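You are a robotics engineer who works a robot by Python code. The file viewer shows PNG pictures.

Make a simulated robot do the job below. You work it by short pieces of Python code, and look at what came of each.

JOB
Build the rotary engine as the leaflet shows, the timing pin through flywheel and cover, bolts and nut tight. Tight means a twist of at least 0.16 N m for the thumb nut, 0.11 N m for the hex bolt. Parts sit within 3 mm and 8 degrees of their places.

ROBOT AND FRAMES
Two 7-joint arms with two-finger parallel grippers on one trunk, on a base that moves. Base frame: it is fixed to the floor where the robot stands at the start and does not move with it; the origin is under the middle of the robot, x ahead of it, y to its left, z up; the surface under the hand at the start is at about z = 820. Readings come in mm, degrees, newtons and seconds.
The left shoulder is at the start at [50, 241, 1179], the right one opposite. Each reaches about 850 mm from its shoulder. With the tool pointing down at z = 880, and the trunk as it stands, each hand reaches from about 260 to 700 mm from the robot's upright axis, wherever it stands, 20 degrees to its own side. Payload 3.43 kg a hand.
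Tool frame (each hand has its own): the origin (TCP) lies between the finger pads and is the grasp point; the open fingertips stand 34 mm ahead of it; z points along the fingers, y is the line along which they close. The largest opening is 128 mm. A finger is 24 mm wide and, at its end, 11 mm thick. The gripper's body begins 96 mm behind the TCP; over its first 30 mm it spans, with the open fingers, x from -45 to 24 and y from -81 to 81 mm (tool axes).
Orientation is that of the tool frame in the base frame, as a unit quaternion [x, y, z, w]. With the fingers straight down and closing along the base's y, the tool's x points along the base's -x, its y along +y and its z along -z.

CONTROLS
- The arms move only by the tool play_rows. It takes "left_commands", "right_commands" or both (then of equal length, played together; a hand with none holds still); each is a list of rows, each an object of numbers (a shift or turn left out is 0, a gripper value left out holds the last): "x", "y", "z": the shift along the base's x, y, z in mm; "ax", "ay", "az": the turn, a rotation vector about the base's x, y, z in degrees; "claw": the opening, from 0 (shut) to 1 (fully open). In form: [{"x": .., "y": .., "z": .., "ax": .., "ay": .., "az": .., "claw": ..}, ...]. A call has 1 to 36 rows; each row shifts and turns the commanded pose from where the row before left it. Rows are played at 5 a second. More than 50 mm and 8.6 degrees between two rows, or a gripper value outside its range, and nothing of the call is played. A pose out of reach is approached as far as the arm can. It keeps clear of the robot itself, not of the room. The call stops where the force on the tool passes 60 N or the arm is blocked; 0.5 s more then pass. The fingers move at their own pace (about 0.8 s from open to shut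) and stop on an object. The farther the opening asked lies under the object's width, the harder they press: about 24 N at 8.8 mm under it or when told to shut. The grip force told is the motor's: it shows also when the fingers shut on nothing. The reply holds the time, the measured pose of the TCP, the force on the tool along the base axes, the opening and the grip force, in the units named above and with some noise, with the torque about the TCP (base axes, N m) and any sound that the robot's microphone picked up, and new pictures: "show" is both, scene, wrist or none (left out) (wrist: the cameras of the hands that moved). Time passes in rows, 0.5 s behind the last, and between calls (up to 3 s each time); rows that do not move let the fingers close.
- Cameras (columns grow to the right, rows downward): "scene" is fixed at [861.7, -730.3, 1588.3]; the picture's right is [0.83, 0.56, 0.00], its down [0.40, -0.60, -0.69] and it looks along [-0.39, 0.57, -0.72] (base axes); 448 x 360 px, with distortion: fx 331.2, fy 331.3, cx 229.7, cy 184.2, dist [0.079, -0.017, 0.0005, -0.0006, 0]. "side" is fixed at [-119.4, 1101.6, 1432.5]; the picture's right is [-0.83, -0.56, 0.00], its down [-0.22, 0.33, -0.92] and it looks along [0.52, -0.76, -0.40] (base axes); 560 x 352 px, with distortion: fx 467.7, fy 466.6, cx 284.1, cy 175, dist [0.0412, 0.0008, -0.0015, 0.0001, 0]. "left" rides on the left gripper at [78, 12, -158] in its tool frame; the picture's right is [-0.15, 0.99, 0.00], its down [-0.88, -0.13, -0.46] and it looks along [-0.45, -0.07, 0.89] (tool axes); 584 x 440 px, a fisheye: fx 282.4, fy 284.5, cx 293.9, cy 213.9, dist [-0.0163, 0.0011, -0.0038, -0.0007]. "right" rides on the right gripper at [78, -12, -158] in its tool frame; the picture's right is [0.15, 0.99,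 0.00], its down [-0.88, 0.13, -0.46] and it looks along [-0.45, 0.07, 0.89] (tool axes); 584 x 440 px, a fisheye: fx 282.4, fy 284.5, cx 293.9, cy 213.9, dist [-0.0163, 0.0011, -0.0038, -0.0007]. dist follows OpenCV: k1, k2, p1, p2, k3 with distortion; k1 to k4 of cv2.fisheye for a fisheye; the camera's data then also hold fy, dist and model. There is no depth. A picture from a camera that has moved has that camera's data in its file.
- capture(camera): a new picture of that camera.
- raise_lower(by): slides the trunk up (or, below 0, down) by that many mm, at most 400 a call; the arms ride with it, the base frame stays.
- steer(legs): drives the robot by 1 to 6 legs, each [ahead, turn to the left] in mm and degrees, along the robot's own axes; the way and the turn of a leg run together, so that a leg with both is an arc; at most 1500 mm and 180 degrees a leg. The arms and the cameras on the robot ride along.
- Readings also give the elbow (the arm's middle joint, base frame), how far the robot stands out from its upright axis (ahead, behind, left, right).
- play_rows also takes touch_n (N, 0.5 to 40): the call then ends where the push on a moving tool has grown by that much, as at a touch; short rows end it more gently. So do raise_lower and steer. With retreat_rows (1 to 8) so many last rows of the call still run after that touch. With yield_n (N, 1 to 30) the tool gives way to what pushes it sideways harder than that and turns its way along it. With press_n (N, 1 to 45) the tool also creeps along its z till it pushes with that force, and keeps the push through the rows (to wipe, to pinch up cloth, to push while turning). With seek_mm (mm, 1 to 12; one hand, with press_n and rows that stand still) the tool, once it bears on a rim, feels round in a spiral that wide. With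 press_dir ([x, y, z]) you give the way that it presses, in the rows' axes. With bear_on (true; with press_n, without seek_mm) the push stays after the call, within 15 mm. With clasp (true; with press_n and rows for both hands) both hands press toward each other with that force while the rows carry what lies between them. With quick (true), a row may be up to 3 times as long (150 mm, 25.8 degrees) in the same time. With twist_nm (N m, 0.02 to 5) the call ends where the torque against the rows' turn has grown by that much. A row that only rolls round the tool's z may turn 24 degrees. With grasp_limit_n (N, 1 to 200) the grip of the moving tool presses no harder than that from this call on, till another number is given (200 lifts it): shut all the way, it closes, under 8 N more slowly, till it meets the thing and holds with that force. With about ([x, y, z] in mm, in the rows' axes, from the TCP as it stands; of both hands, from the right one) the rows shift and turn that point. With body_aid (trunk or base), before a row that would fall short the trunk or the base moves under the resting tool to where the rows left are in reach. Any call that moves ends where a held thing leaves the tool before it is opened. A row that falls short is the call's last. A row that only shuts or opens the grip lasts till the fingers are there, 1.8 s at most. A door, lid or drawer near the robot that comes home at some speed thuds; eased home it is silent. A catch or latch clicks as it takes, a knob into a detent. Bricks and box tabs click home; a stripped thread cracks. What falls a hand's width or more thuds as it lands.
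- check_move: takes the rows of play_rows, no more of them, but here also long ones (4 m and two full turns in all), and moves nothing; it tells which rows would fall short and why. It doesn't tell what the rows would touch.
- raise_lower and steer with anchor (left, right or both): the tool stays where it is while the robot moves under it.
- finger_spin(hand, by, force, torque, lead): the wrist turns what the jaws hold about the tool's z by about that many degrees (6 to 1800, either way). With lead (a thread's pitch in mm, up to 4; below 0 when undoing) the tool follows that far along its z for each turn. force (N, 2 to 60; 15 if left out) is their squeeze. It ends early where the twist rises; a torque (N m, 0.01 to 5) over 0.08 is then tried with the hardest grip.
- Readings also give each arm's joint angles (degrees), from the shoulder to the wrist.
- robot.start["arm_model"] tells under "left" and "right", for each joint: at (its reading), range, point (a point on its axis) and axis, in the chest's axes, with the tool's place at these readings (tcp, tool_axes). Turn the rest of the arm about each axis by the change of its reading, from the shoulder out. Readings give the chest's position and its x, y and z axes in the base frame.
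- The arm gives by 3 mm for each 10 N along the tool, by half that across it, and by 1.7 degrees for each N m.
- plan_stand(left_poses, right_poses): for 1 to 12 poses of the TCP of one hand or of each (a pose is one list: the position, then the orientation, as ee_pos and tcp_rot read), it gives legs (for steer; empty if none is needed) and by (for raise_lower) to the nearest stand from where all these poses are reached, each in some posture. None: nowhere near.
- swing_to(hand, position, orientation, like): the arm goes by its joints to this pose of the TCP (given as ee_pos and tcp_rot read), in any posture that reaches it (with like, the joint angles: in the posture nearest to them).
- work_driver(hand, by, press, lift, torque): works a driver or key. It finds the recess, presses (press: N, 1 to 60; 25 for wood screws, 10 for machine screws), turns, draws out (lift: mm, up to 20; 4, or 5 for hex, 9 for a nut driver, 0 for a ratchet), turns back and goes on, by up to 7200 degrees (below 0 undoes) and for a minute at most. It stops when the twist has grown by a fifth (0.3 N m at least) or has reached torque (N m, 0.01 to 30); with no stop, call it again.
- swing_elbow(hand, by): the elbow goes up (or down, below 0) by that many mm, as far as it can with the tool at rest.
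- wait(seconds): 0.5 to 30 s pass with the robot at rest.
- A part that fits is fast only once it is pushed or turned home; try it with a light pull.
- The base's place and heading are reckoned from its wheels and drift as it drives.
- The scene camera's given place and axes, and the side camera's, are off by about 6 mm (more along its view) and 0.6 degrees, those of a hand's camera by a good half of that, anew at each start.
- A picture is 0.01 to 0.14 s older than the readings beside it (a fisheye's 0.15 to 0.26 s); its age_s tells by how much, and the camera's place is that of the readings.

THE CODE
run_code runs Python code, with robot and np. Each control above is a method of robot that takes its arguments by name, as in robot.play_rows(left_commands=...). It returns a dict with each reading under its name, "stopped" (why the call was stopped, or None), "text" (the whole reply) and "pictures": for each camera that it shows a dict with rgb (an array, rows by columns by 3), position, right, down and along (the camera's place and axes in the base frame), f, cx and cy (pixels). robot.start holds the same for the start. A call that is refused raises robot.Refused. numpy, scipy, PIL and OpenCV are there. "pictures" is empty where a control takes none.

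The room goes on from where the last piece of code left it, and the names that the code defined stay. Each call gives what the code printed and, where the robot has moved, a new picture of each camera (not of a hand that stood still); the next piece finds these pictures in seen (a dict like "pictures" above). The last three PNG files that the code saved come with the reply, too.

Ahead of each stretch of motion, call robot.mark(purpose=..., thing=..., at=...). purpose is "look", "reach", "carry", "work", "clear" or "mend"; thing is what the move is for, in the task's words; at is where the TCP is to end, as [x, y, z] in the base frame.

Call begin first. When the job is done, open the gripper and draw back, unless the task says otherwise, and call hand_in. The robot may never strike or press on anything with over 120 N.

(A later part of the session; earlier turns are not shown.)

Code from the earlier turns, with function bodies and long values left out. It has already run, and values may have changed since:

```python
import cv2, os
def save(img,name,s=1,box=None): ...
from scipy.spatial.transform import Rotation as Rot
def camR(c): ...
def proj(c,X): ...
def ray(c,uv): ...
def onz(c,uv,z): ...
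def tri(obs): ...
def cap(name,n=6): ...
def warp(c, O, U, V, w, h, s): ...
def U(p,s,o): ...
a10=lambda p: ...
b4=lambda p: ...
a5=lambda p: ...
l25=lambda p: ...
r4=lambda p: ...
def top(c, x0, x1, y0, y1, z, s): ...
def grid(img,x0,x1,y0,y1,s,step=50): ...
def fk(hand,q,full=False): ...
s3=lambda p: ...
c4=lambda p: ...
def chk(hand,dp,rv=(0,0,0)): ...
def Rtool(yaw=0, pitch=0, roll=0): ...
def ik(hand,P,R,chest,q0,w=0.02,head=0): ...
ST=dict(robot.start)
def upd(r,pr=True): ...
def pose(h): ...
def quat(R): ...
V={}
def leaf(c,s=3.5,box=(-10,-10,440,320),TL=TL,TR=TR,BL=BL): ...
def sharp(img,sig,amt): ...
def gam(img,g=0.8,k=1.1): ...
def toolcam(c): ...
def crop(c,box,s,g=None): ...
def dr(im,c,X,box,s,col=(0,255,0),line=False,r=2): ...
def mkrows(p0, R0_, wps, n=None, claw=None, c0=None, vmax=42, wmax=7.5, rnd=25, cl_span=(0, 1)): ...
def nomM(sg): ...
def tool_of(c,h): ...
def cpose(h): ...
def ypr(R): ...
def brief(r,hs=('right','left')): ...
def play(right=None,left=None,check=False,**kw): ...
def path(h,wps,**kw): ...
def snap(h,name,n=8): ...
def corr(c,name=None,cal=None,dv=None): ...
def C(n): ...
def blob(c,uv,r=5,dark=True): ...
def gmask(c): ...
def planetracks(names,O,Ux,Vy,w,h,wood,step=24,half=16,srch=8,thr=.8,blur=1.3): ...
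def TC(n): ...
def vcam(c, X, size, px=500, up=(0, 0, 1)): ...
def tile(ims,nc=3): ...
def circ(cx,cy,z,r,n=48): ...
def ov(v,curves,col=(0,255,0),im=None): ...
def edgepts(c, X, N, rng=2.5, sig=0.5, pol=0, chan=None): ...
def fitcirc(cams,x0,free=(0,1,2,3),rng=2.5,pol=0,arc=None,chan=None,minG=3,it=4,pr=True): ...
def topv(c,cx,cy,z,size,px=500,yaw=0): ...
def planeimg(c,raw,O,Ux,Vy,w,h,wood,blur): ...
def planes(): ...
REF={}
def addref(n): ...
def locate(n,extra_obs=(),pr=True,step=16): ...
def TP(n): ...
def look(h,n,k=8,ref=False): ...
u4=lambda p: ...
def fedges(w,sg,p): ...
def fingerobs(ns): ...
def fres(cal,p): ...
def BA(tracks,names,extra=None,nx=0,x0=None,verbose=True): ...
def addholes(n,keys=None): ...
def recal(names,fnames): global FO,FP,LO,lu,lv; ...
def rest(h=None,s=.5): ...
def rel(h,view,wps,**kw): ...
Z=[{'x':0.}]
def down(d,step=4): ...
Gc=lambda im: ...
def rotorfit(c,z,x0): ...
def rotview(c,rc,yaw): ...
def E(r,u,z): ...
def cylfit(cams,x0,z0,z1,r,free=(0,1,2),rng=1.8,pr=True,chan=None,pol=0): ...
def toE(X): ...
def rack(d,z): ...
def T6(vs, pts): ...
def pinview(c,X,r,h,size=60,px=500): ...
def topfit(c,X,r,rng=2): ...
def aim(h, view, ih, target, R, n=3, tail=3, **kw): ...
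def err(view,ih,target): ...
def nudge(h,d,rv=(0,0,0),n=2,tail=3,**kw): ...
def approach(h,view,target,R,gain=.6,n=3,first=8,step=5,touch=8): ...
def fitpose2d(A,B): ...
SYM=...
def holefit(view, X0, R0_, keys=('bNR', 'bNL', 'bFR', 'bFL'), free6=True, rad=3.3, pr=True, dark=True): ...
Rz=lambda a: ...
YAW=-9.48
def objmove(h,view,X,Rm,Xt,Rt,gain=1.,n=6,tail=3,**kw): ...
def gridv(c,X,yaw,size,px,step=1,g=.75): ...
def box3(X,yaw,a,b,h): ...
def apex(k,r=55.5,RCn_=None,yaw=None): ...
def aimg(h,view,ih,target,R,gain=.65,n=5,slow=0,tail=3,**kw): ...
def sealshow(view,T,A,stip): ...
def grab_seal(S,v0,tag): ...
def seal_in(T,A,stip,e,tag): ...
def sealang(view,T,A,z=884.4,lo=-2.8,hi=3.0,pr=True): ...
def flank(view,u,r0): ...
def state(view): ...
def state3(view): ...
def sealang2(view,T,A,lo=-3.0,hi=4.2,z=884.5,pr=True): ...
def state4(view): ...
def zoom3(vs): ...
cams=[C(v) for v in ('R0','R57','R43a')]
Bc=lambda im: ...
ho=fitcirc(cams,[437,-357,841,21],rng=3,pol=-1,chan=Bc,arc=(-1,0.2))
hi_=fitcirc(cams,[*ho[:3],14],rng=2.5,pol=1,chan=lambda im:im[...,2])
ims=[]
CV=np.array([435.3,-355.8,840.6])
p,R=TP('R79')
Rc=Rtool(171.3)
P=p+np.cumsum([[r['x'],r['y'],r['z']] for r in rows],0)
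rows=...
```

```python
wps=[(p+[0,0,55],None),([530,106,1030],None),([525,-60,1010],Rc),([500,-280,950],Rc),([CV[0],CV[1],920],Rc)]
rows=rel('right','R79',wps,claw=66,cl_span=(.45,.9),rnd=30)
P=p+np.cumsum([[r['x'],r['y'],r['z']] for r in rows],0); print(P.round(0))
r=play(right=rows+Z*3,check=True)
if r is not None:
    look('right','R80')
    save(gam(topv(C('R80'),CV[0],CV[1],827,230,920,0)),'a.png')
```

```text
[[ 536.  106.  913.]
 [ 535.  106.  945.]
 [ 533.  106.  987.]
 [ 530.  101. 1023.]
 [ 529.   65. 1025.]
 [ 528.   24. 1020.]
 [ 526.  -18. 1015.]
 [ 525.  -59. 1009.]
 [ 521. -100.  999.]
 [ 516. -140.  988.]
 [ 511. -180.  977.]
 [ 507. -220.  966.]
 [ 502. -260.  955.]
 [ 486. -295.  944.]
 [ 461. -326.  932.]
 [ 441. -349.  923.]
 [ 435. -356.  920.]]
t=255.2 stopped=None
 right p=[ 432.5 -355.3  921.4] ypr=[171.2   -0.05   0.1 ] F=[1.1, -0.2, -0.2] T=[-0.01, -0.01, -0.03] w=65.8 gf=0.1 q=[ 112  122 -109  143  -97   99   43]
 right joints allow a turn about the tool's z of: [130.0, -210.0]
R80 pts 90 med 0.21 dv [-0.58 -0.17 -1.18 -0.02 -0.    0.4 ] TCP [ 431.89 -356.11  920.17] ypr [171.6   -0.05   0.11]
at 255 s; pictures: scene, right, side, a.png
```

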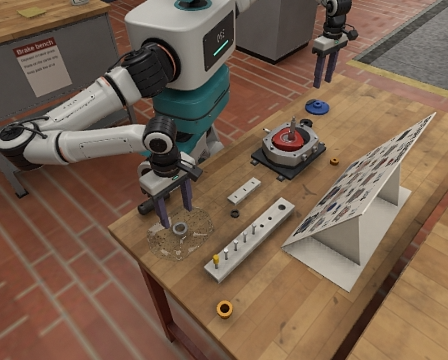

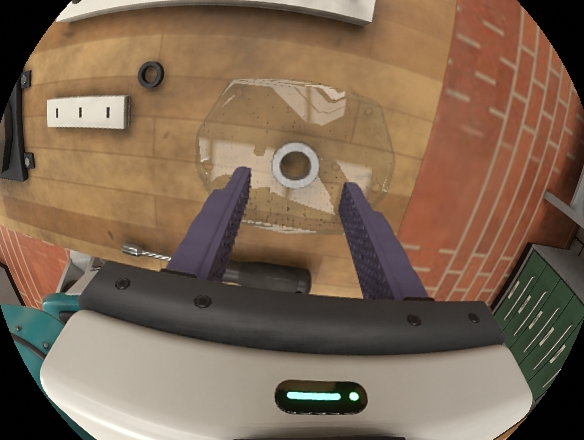

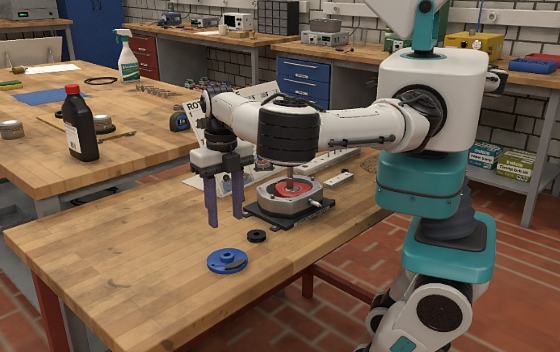

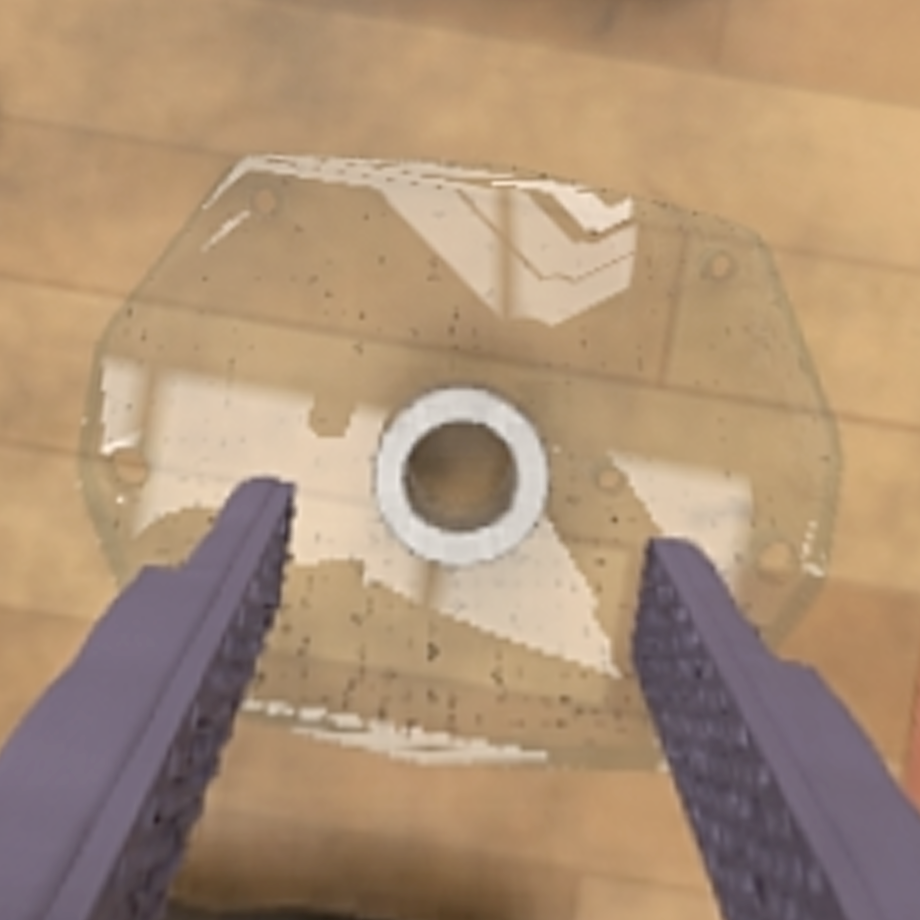

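```python
c=C('R80'); cams=[C(v) for v in ('R80','R57','R43a')]
ho=fitcirc(cams,[*CV,21],rng=2.5,pol=-1,chan=Bc)
hi_=fitcirc(cams,[*ho[:3],13.3],rng=2.5,pol=1,chan=lambda im:im[...,2])
ho1=fitcirc([c],ho,free=(0,1,3),rng=2,pol=-1,chan=Bc); hi1=fitcirc([c],hi_,free=(0,1,3),rng=2,pol=1,chan=lambda im:im[...,2])
def enh(c,X,yaw,size=24,px=360,k=4):
    d=dict(c); d['rgb']=c['f32']; im=topv(d,X[0],X[1],X[2],size,px,yaw); m=np.median(im.reshape(-1,3),0)
    return np.clip((im-m)*k+128,0,255).astype(np.uint8)
CH=dict(SYM); CH['t']=(0,-38.0)
def showholes(c,X0,R0_,keys=('bFL','bFR','dL','dR','t'),yaw=-8.2,k=4,name='a.png'):
    ims=[]
    for kk in keys:
        X=X0+R0_@np.array([*CH[kk],0]); im=enh(c,X,yaw,k=k); r={'b':3.3,'d':5.2,'t':2.7}[kk[0]]
        for a in np.arange(0,360,15): cv2.circle(im,(int(round(179.5+15*r*np.cos(np.radians(a)))),int(round(179.5+15*r*np.sin(np.radians(a))))),1,(255,0,0),-1)
        ims.append(im)
    save(tile(ims,3 if len(ims)<7 else 4),name)
showholes(c,np.array([hi1[0],hi1[1],827]),Rz(-8.2))
```

```text
circle [ 435.44 -355.67  840.45   20.74] n 214 med 0.2
circle [ 435.35 -355.91  840.25   13.43] n 218 med 0.19
circle [ 435.4  -356.01  840.45   20.43] n 73 med 0.18
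circle [ 435.11 -355.89  840.25   13.59] n 73 med 0.19
at 255 s; pictures: a.png
```

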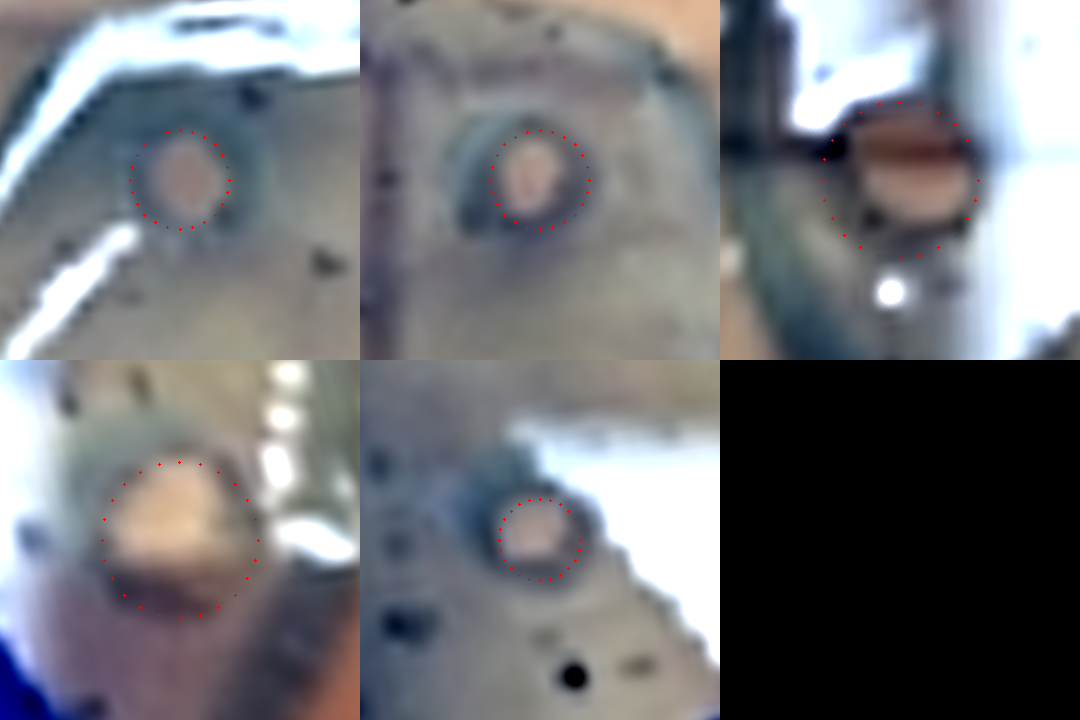

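```python
CV=np.array([435.3,-355.9,840.4]); CVyaw=-8.2
p,R=TP('R80'); Rc=Rtool(171.7)
tgt=np.array([CV[0]-0.8,CV[1],863.0])
rows=mkrows(p,R,[(tgt+[0,0,20],Rc)],n=3)+down(20,5)
play(right=rows+Z*2,touch_n=8)
look('right','R81')
c=C('R81'); hi2=fitcirc([c],[*CV,13.5],free=(0,1,3),rng=2,pol=1,chan=lambda im:im[...,2])
save(gam(topv(c,CV[0],CV[1],827,230,920,0)),'a.png')
```

```text
t=258.1 stopped=None
 right p=[ 434.7 -356.1  862.8] ypr=[171.56   0.22   0.11] F=[-0.4, 1.8, 4.1] T=[-0.01, -0.01, -0.01] w=65.7 gf=0.2 q=[ 108  121 -122  140 -108   88   42]
 right joints allow a turn about the tool's z of: [140.0, -210.0]
R81 pts 62 med 0.17 dv [ 0.77 -0.4   0.62  0.09 -0.04  0.01] TCP [ 435.59 -356.23  863.38] ypr [171.57   0.19   0.01]
circle [ 435.41 -355.9   840.4    13.51] n 72 med 0.25
at 258 s; pictures: scene, right, side, a.png
```

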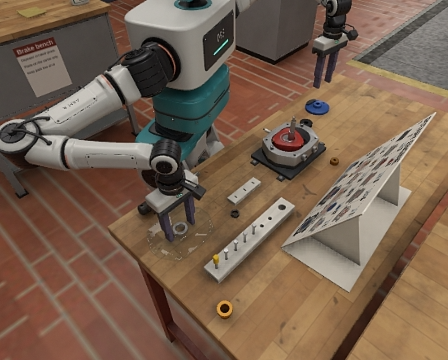

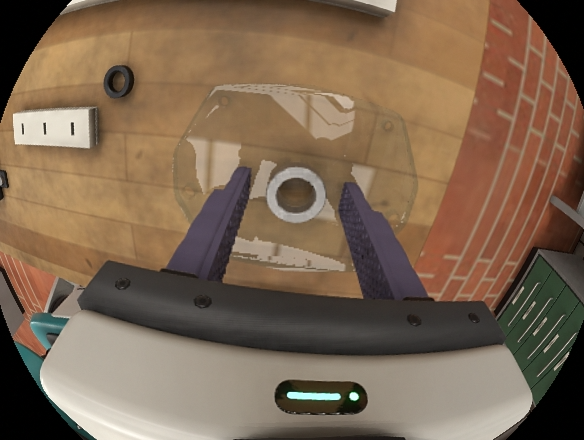

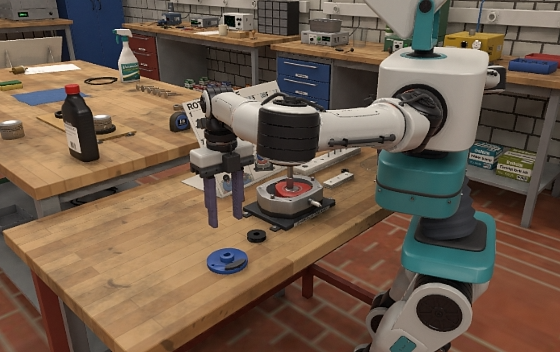

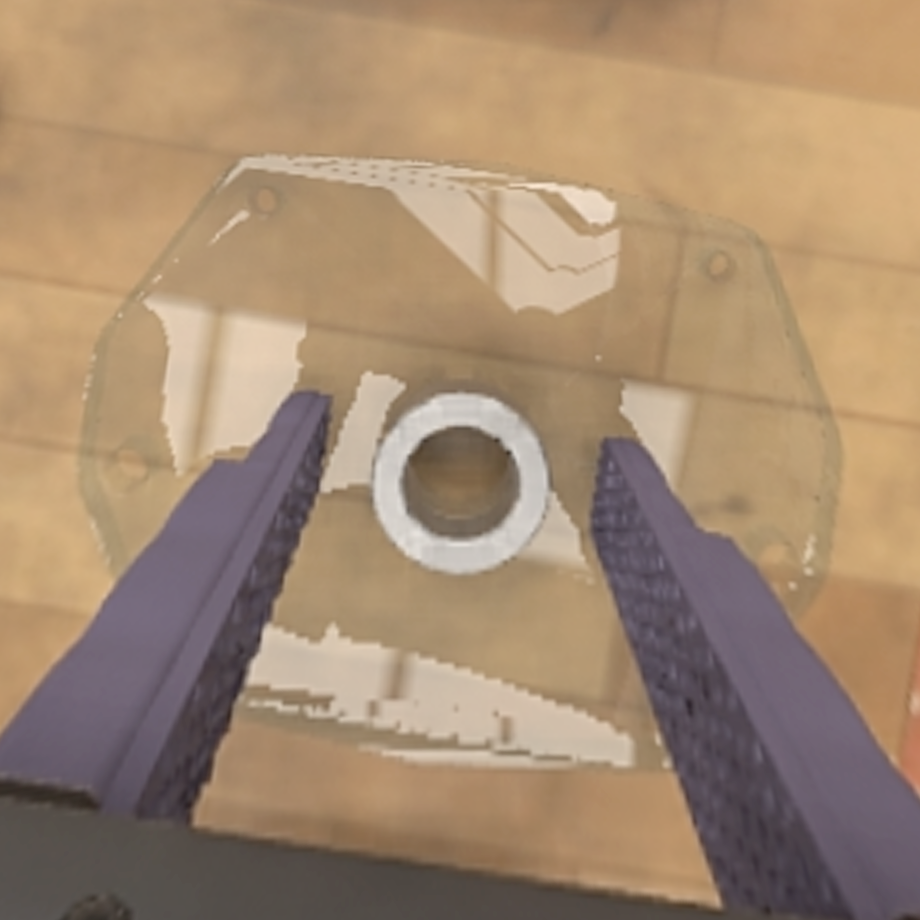

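```python
print(ST['right_mean force'])
showholes(C('R81'),np.array([CV[0],CV[1],827]),Rz(-8.2),keys=('bFL','bFR','dL','dR'))
showholes(C('R81'),np.array([CV[0],CV[1],829]),Rz(-8.2),keys=('bFL','bFR','dL','dR'),name='b.png')
```

```text
[-0.57, 0.2, 4.36]
at 258 s; pictures: a.png, b.png
```

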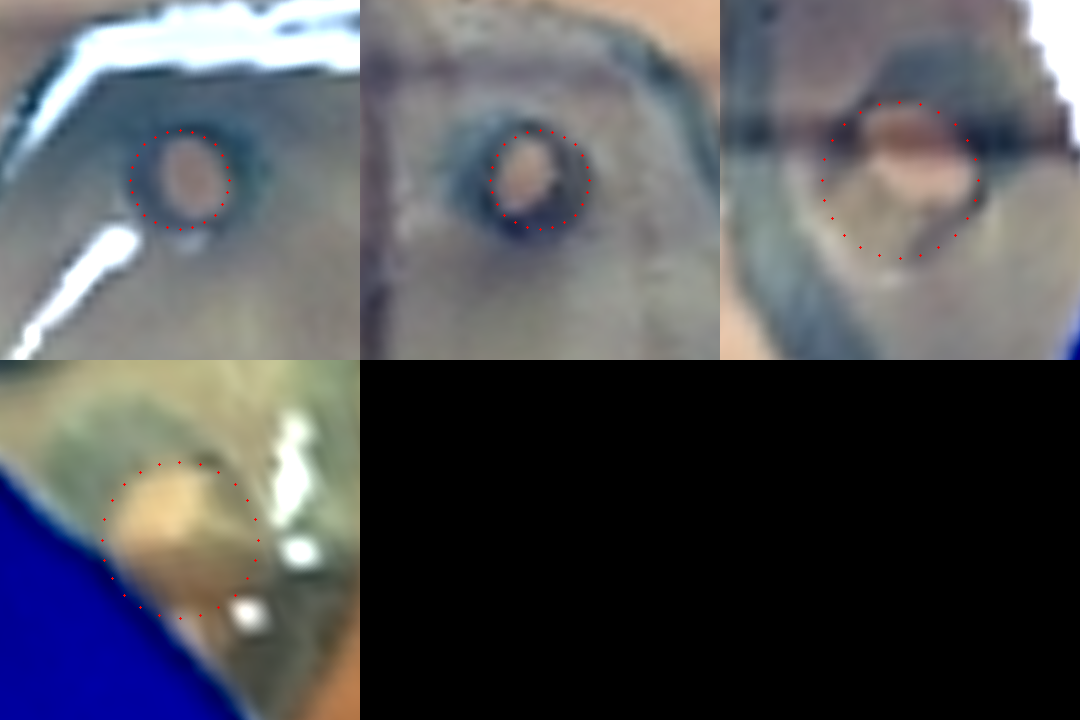

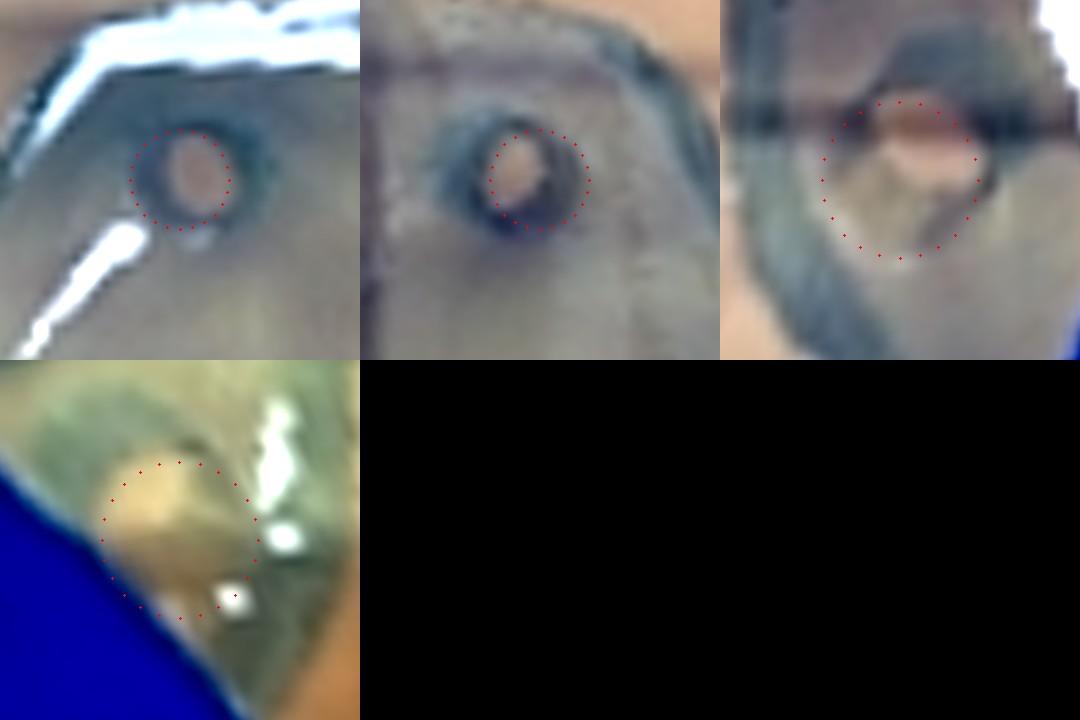

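```python
play(right=[{'z':2.3},{'claw':0.}]+Z*2)
print(ST['right_mean force'])
look('right','R82')
c=C('R82'); hi2=fitcirc([c],[*CV,13.5],free=(0,1,3),rng=2,pol=1,chan=lambda im:im[...,2])
showholes(c,np.array([hi2[0],hi2[1],827]),Rz(-8.2),keys=('bFL','bFR','dL','dR'))
```

```text
t=259.3 stopped=None
 right p=[ 436.1 -354.   866. ] ypr=[171.54   0.21  -0.06] F=[-0.1, 0.5, 0.2] T=[-0.03, -0.01, 0.01] w=41.7 gf=24.0 q=[ 108  121 -121  140 -108   88   42]
 right joints allow a turn about the tool's z of: [140.0, -210.0]
[0.16, -0.41, 0.12]
R82 pts 61 med 0.17 dv [-0.69 -1.43 -1.15 -0.07  0.02  0.01] TCP [ 435.37 -355.6   864.85] ypr [171.55   0.22   0.01]
circle [ 435.25 -355.31  840.4    13.62] n 73 med 0.21
at 259 s; pictures: scene, right, side, a.png
```

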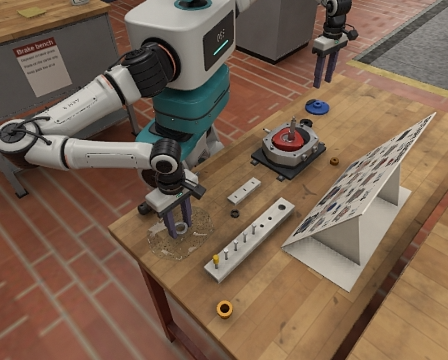

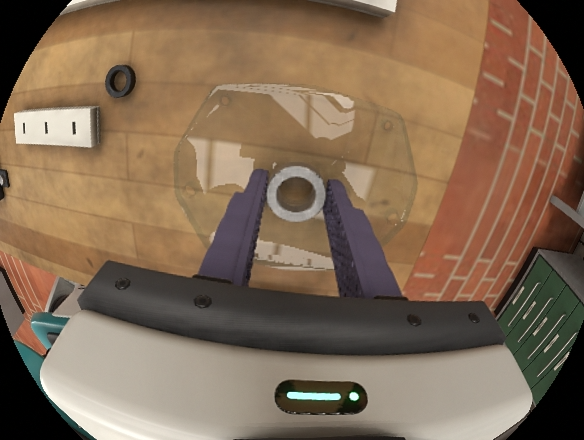

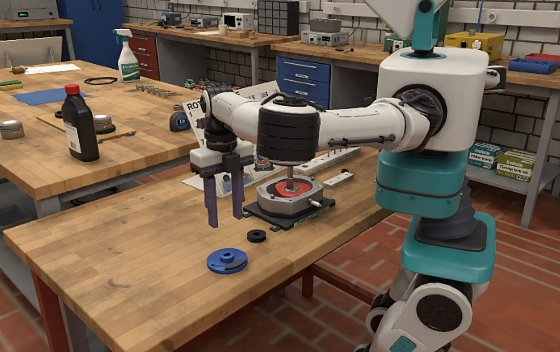

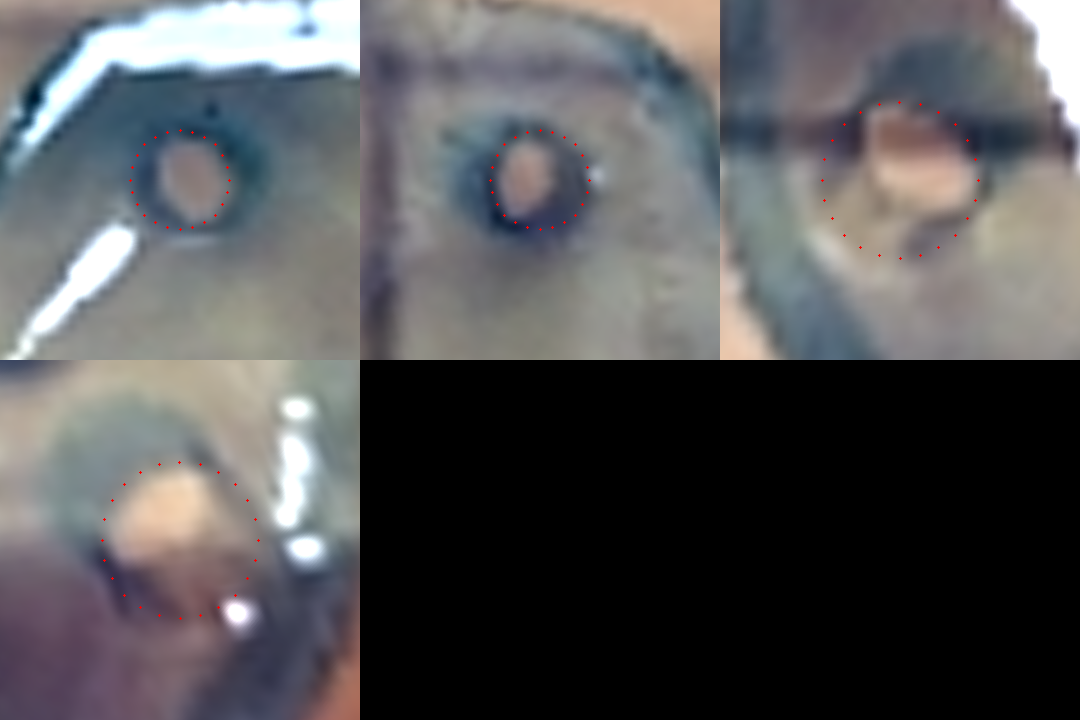

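```python
p,R=TP('R82'); Xb=np.array([435.3,-355.4,819.0]); ihC=R.T@(Xb-p); RinC=R.T@Rz(-8.2); print(ihC)
Rt=Rz(YAW)@RinC.T; XC=E(-0.2,0,885.0); print(XC,ypr(Rt))
pt=XC-Rt@ihC; print(pt)
robot.mark(purpose='carry',thing='clear cover',at=[float(x) for x in pt.round(1)])
wps=[(p+[0,0,35],None),([485,-295,950],Rt),([520,-150,1015],Rt),([530,-30,1040],Rt),([pt[0],pt[1],1040],Rt),([pt[0],pt[1],1028],Rt)]
rows=rel('right','R82',wps,vmax=34,rnd=25)
P=p+np.cumsum([[r['x'],r['y'],r['z']] for r in rows],0); print(P.round(0))
r=play(right=rows+Z*3,check=True)
if r is not None:
    print(ST['right_mean force'])
    look('right','R83')
```

```text
[ 0.076 -0.195 45.851]
[533.443 106.997 885.   ] [170.27    0.216   0.007]
[533.507 106.795 930.851]
[[ 435. -356.  874.]
 [ 438. -353.  897.]
 [ 452. -335.  917.]
 [ 470. -313.  935.]
 [ 485. -290.  952.]
 [ 493. -261.  965.]
 [ 500. -231.  979.]
 [ 507. -202.  992.]
 [ 515. -172. 1005.]
 [ 520. -142. 1016.]
 [ 523. -110. 1023.]
 [ 526.  -78. 1030.]
 [ 529.  -45. 1037.]
 [ 530.  -13. 1040.]
 [ 531.   20. 1040.]
 [ 532.   53. 1040.]
 [ 533.   86. 1040.]
 [ 533.  104. 1033.]
 [ 534.  107. 1028.]]
t=263.8 stopped=None
 right p=[ 534.8  107.1 1027.5] ypr=[170.46   0.22   0.02] F=[-0.2, -0.6, -3.3] T=[0.02, -0.01, 0.0] w=41.7 gf=24.4 q=[ 115   10 -101   97  -66   82  104]
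 right joints allow a turn about the tool's z of: [110.0, -280.0]
[0.1, -0.18, -3.25]
R83 pts 163 med 0.13 dv [-0.22  0.35 -0.81 -0.08 -0.04  0.06] TCP [ 534.63  107.13 1026.65] ypr [170.52   0.17   0.1 ]
at 264 s; pictures: scene, right, side
```

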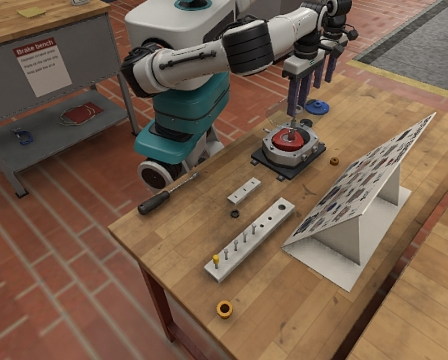

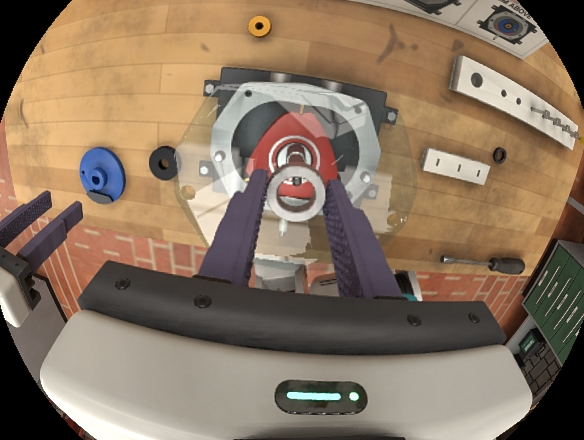

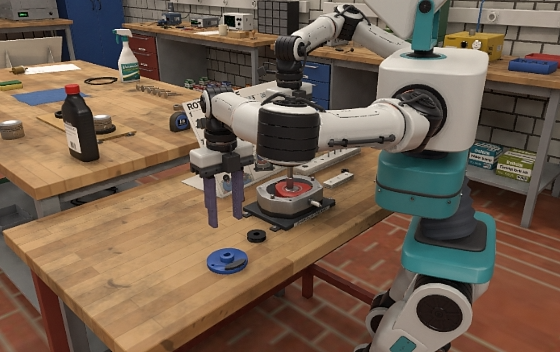

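```python
def held(view,ih,Rin):
    p,R=TP(view); return p+R@ih,R@Rin
X,Rm=held('R83',ihC,RinC); print(X,toE(X),Rot.from_matrix(Rm).as_euler('ZYX',degrees=True))
c=C('R83')
hi2=fitcirc([c],[*(X+Rm@[0,0,21.4]),13.5],free=(0,1,3),rng=2,pol=1,chan=lambda im:im[...,2]); print((X+Rm@[0,0,21.4]))
showholes(c,X+Rm@[0,0,8],Rm,keys=('bFL','bFR','dL','dR'),yaw=YAW,k=2.5)
a=V['R82']['rgb'][70:280,165:430]; b=V['R83']['rgb'][70:280,165:430]
save(np.hstack([a,b]),'b.png',3)
```

```text
[534.591 107.256 980.799] [-0.644  1.09 ] [-9.23  -0.044 -0.092]
circle [ 534.48  107.33 1002.2    13.87] n 68 med 0.28
[ 534.58   107.292 1002.199]
at 264 s; pictures: a.png, b.png
```

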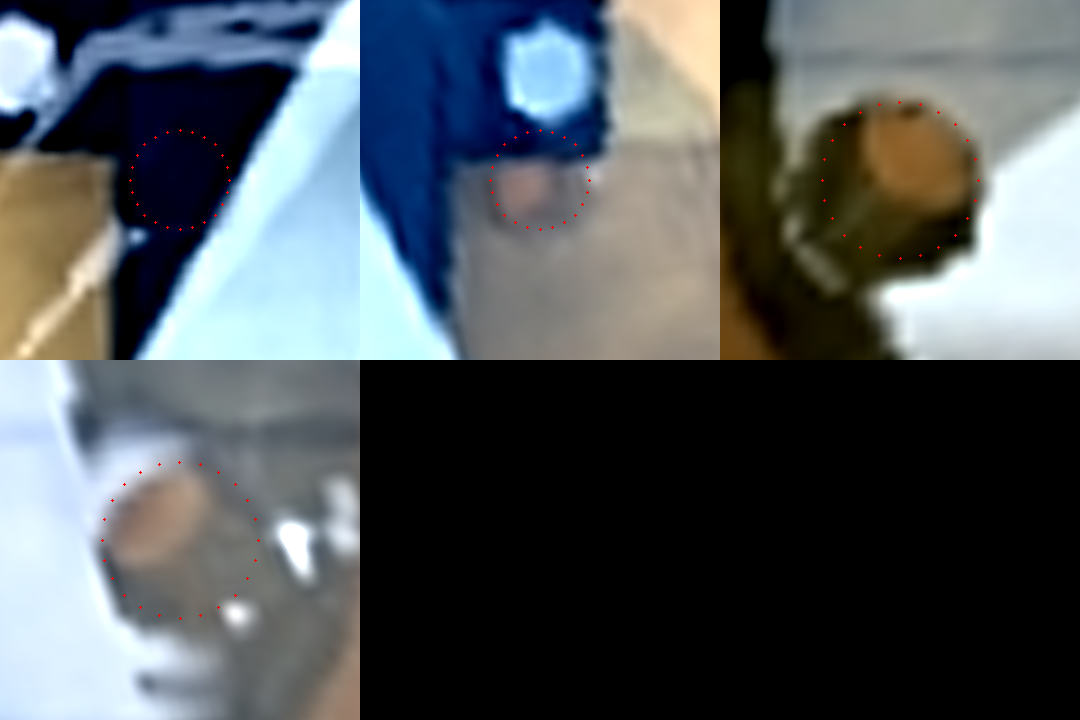

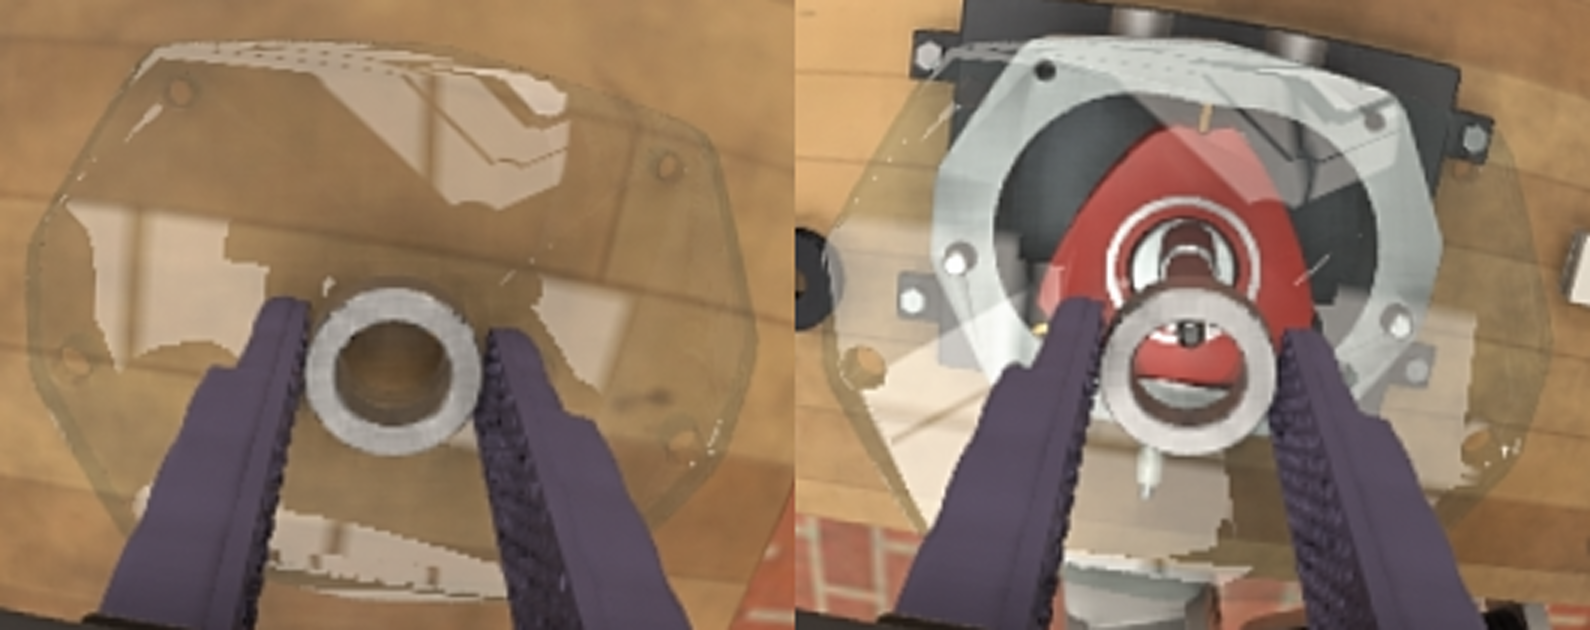

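```python
p,R=TP('R83'); X,Rm=held('R83',ihC,RinC)
dR=Rot.from_matrix(Rz(YAW)@Rm.T).as_rotvec(degrees=True)*.7; d=(XC-X)*.7
rows=[dict(x=d[0]/3,y=d[1]/3,z=-z,ax=dR[0]/3,ay=dR[1]/3,az=dR[2]/3) for z in (8,16,20)]+[{'z':-16.},{'z':-10.},{'z':-6.},{'z':-4.}]
print(X[2]+sum(r['z'] for r in rows))
play(right=rows+Z*3,touch_n=8)
print(ST['right_mean force'])
look('right','R84'); X,Rm=held('R84',ihC,RinC); print(X,toE(X),Rot.from_matrix(Rm).as_euler('ZYX',degrees=True))
c=C('R84'); ims=[]
for k in ('dL','dR'):
    H=X+Rm@np.array([*CH[k],0]); D=E(-CH[k][1],CH[k][0],894)
    v=vcam(c,H,44,600); im=gam(v['rgb']).copy()
    for XX,col in ((circ(*H,5.3),(255,0,0)),(circ(H[0],H[1],H[2]+10,5.3),(255,128,0)),(circ(*D,4.0),(0,255,0)),(circ(D[0],D[1],885,5),(0,128,255))):
        for u in proj(v,XX): cv2.circle(im,(int(round(u[0])),int(round(u[1]))),1,col,-1)
    ims.append(im); print(k,(H-D).round(2))
save(tile(ims,2),'a.png')
```

```text
900.7994911125897
t=267.9 stopped=None
 right p=[536.2 107.  947.6] ypr=[170.13   0.55  -0.12] F=[0.5, 0.6, -1.9] T=[0.02, 0.03, 0.0] w=41.7 gf=24.2 q=[ 108    9 -107  100  -74   74  106]
 right joints allow a turn about the tool's z of: [90.0, -280.0]
[-0.31, -0.29, -3.06]
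R84 pts 158 med 0.13 dv [-0.24 -0.09 -0.95 -0.08 -0.12  0.03] TCP [536.22 106.62 946.51] ypr [170.16   0.42  -0.05]
[536.012 106.899 900.661] [-0.526  2.55 ] [-9.59   0.199  0.061]
dL [2.76 0.1  6.8 ]
dR [2.45 0.15 6.62]
at 268 s; pictures: scene, right, side, a.png
```

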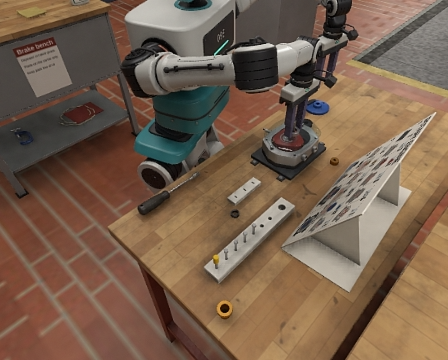

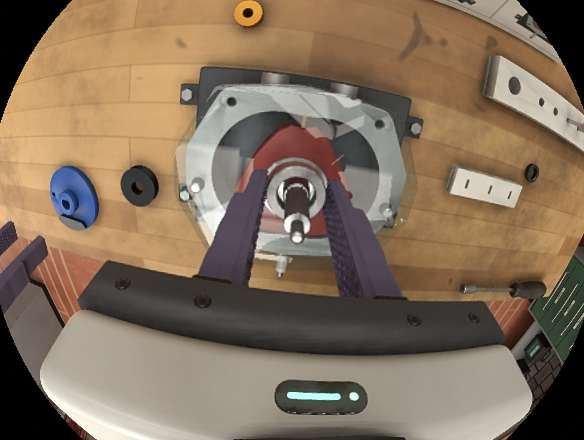

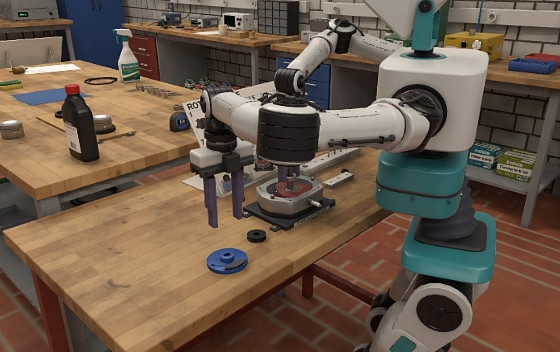

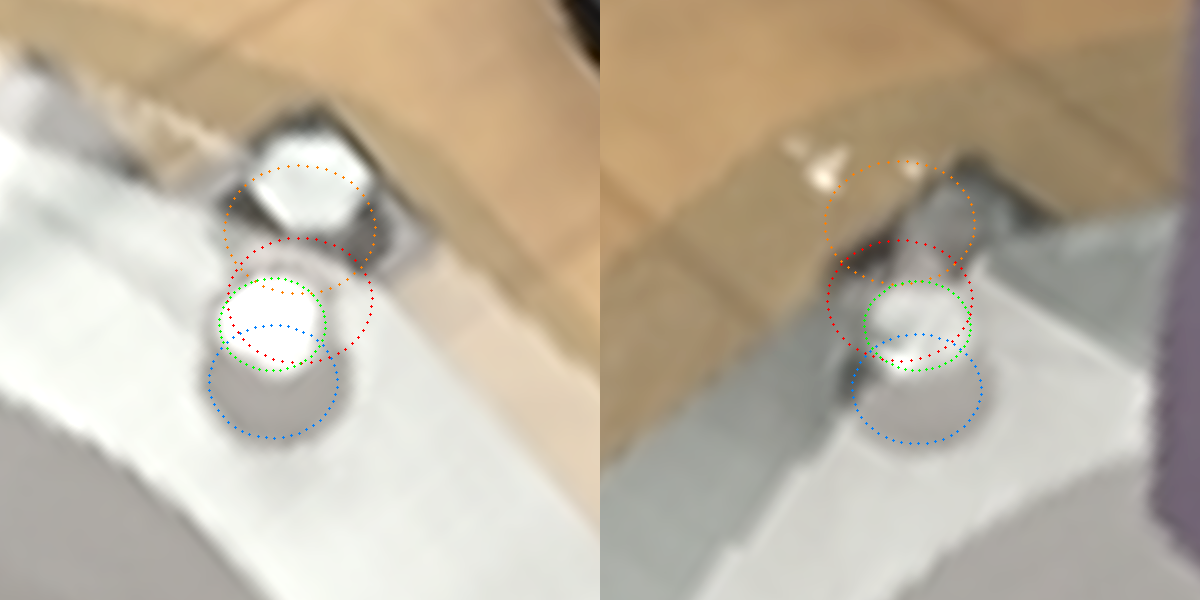

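```python
nudge('right',[-2.3,-0.1,-4.0],rv=(0,-0.15,0.05),n=3,touch_n=6)
def chkC(v):
    X,Rm=held(v,ihC,RinC); print(X.round(2),toE(X).round(2),Rot.from_matrix(Rm).as_euler('ZYX',degrees=True).round(2),ST['right_mean force'])
    for k in ('dL','dR'):
        H=X+Rm@np.array([*CH[k],0]); D=E(-CH[k][1],CH[k][0],894); print(k,(H-D).round(2))
look('right','R85'); chkC('R85')
```

```text
t=269.2 stopped=None
 right p=[533.1 105.4 943.2] ypr=[170.14   0.41  -0.1 ] F=[0.2, 0.8, -2.8] T=[-0.05, -0.02, 0.01] w=41.7 gf=23.9 q=[ 107    9 -107  100  -75   73  107]
 right joints allow a turn about the tool's z of: [90.0, -280.0]
R85 pts 157 med 0.15 dv [-0.    0.92  0.07 -0.05  0.01  0.07] TCP [533.08 106.05 943.32] ypr [170.21   0.41  -0.05]
[532.86 106.32 897.47] [ 0.56 -0.46] [-9.54  0.2   0.06] [-0.05, 0.05, -3.04]
dL [-0.45 -0.48  3.6 ]
dR [-0.63 -0.45  3.44]
at 269 s; pictures: scene, right, side
```

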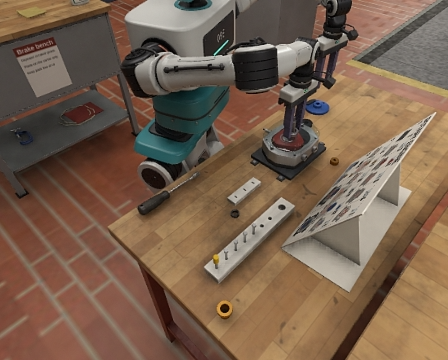

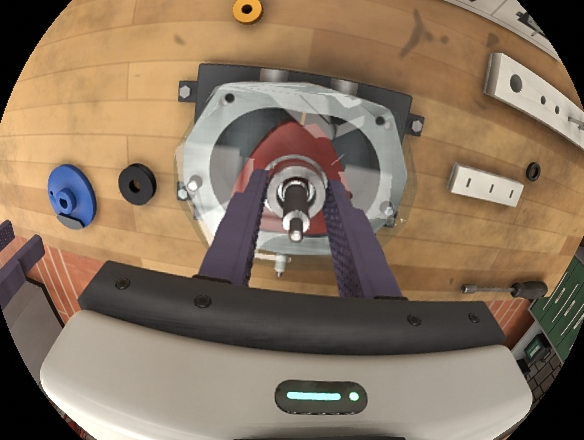

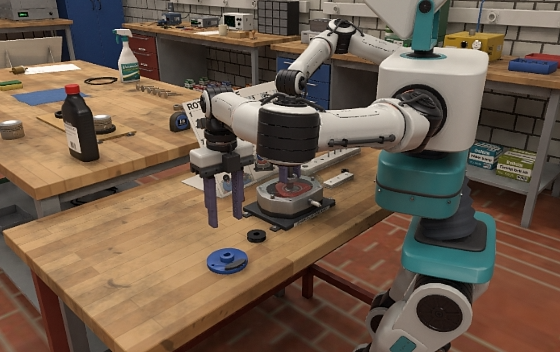

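```python
rows=[dict(x=0.15,y=0.2,z=-2.)]*2+down(12.5,2)
play(right=[dict(r) for r in rows]+Z*2,touch_n=9)
look('right','R86'); chkC('R86')
```

```text
t=271.8 stopped=stopped in row 10 (right hand): the force on the tool changed by as much as was asked; the commanded pose now lies on the row's line, as far along as the tool got
 right p=[531.7 106.6 931. ] ypr=[170.11   0.14   0.04] F=[0.5, -0.4, -2.9] T=[-0.06, -0.04, -0.06] w=41.7 gf=24.3 q=[ 106    9 -108  100  -76   72  108]
 right joints allow a turn about the tool's z of: [90.0, -280.0] | stopped in row 10 (right hand): the force on the tool changed by as much as was asked; the commanded pose now lies on the row's line, as far along as the tool got
R86 pts 142 med 0.16 dv [ 0.78  0.08  0.12  0.03 -0.05  0.05] TCP [532.6  106.69 931.04] ypr [170.16   0.09   0.  ]
[532.63 106.88 885.19] [ 0.05 -0.78] [-9.59 -0.12  0.01] [-0.05, 0.05, -3.04]
dL [-0.62  0.08 -8.83]
dR [-0.93  0.13 -8.85]
at 272 s; pictures: scene, right, side
```

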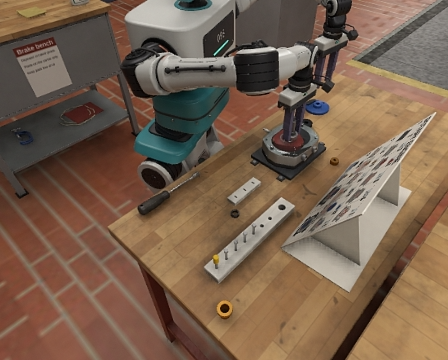

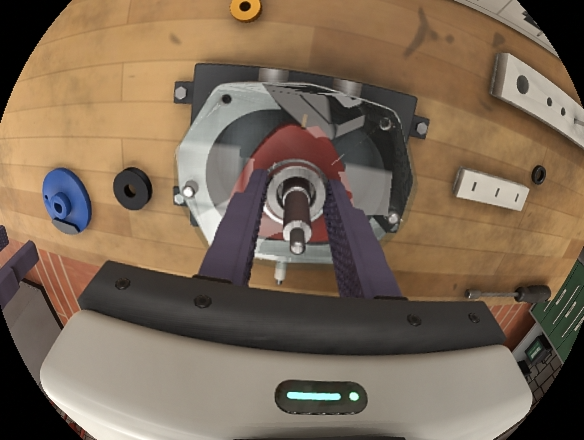

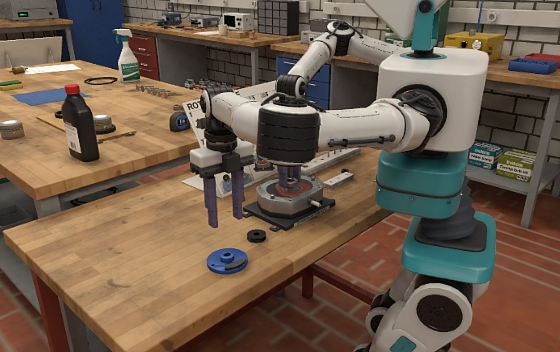

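```python
c=C('R86'); ims=[]
for k in ('bFL','bFR','dL','dR'):
    D=E(-CH[k][1],CH[k][0],890)
    v=vcam(c,D,30,400); im=gam(v['rgb']).copy(); r=3.3 if k[0]=='b' else 5
    for XX,col in ((circ(D[0],D[1],895,r,n=24),(255,0,0)),(circ(D[0],D[1],885,r,n=24),(0,128,255))):
        for u in proj(v,XX): cv2.circle(im,(int(round(u[0])),int(round(u[1]))),1,col,-1)
    ims.append(im)
save(tile(ims,4),'a.png')
BU=np.array([668,-469,843.])
vs=[]
for n in V:
    if n[0]!='R': continue
    c=C(n); u=proj(c,BU); d=np.linalg.norm(BU-c['position'])
    if 20<u[0]<564 and 15<u[1]<260 and np.hypot(u[0]-294,u[1]-214)<285 and (BU-c['position'])@c['along']>0: vs.append((round(d),n))
print(sorted(vs))
sel=[n for d,n in sorted(vs)[:7]]
save(tile([gam(vcam(C(n),BU-[0,0,10],70,400)['rgb']) for n in sel]+[gam(vcam(corr(cap('scene')),BU-[0,0,10],70,400)['rgb'])],4),'b.png')
```

```text
[(189, 'R11'), (190, 'R12'), (235, 'R9'), (240, 'R10'), (268, 'R8'), (345, 'R25'), (345, 'R26'), (364, 'R24'), (367, 'R17'), (367, 'R18'), (391, 'R16'), (434, 'R5'), (436, 'R4d'), (437, 'R4'), (495, 'R3'), (531, 'R2'), (581, 'R1')]
at 272 s; pictures: a.png, b.png
```

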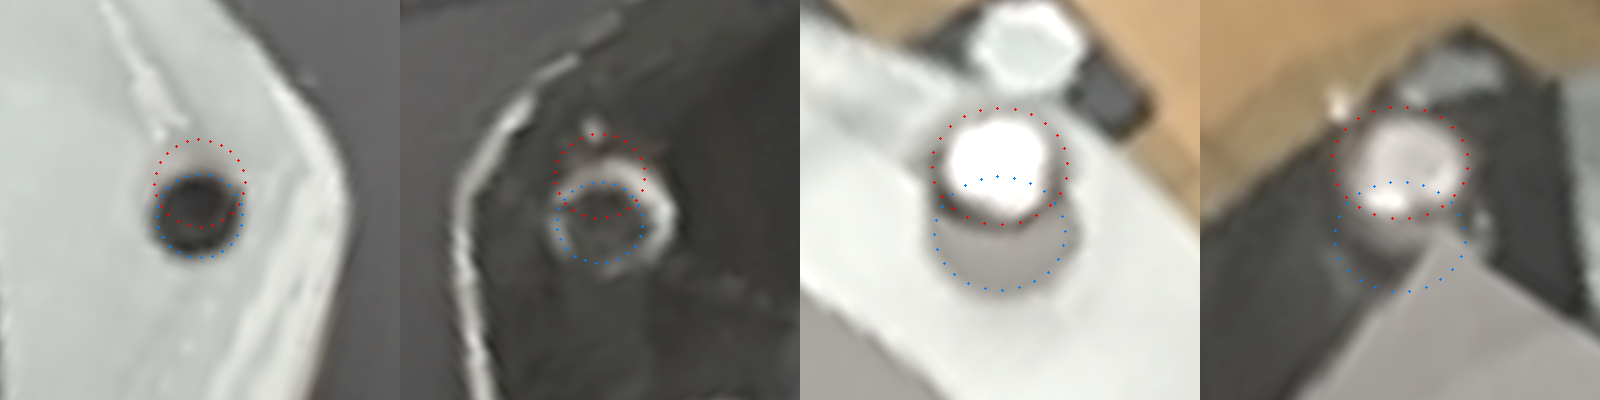

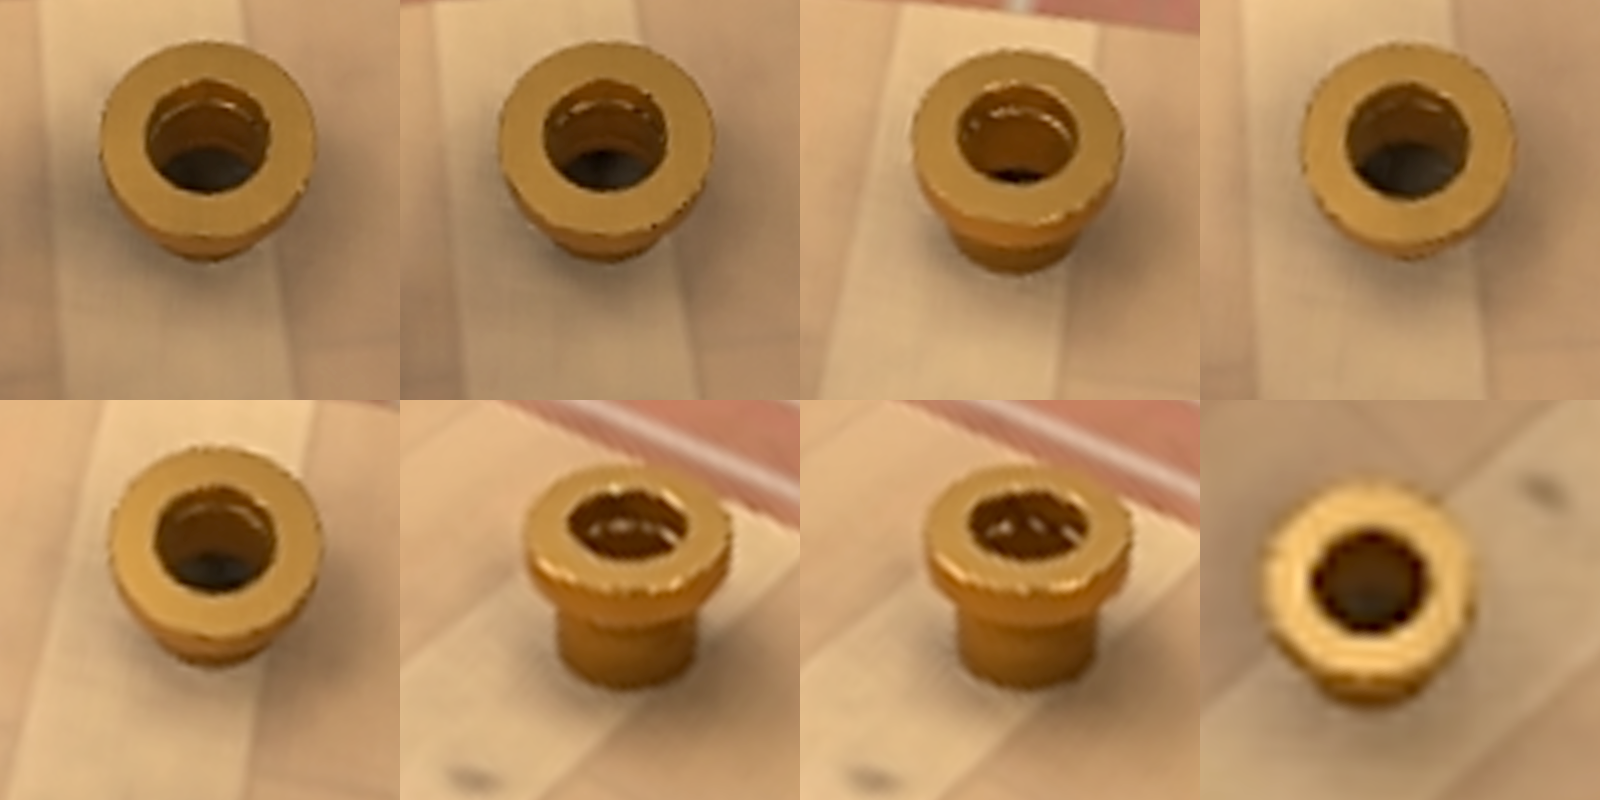

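```python
cams=[C(n) for n in ('R11','R9','R10','R8','R25','R17')]
X0=tri([C('R11'),C('R25')],[proj(C('R11'),BU),proj(C('R25'),BU)]) if False else BU
Rc_=lambda im:im[...,0]
bi=fitcirc(cams,[668,-470,846,10.3],rng=5,pol=1,chan=Rc_,it=6)
Sat=lambda im:(im[...,0]-im[...,2])
bo=fitcirc(cams,[*bi[:3],18],rng=3,pol=-1,chan=Sat,arc=(-1,0.1))
ims=[]
for c in cams:
    v=vcam(c,[bi[0],bi[1],835],60,500); im=gam(v['rgb']).copy()
    for X,col in ((circ(*bi),(0,255,0)),(circ(*bo),(0,255,0)),(circ(bi[0],bi[1],bo[2]-6,bo[3]),(255,0,0)),(circ(bi[0],bi[1],819,13),(0,128,255))):
        for u in proj(v,X): cv2.circle(im,(int(round(u[0])),int(round(u[1]))),1,col,-1)
    ims.append(im)
save(tile(ims,3),'a.png')
```

```text
circle [ 665.39 -474.09  846.92   10.32] n 421 med 0.2
circle [ 665.39 -473.98  847.16   17.43] n 186 med 0.2
at 272 s; pictures: a.png
```

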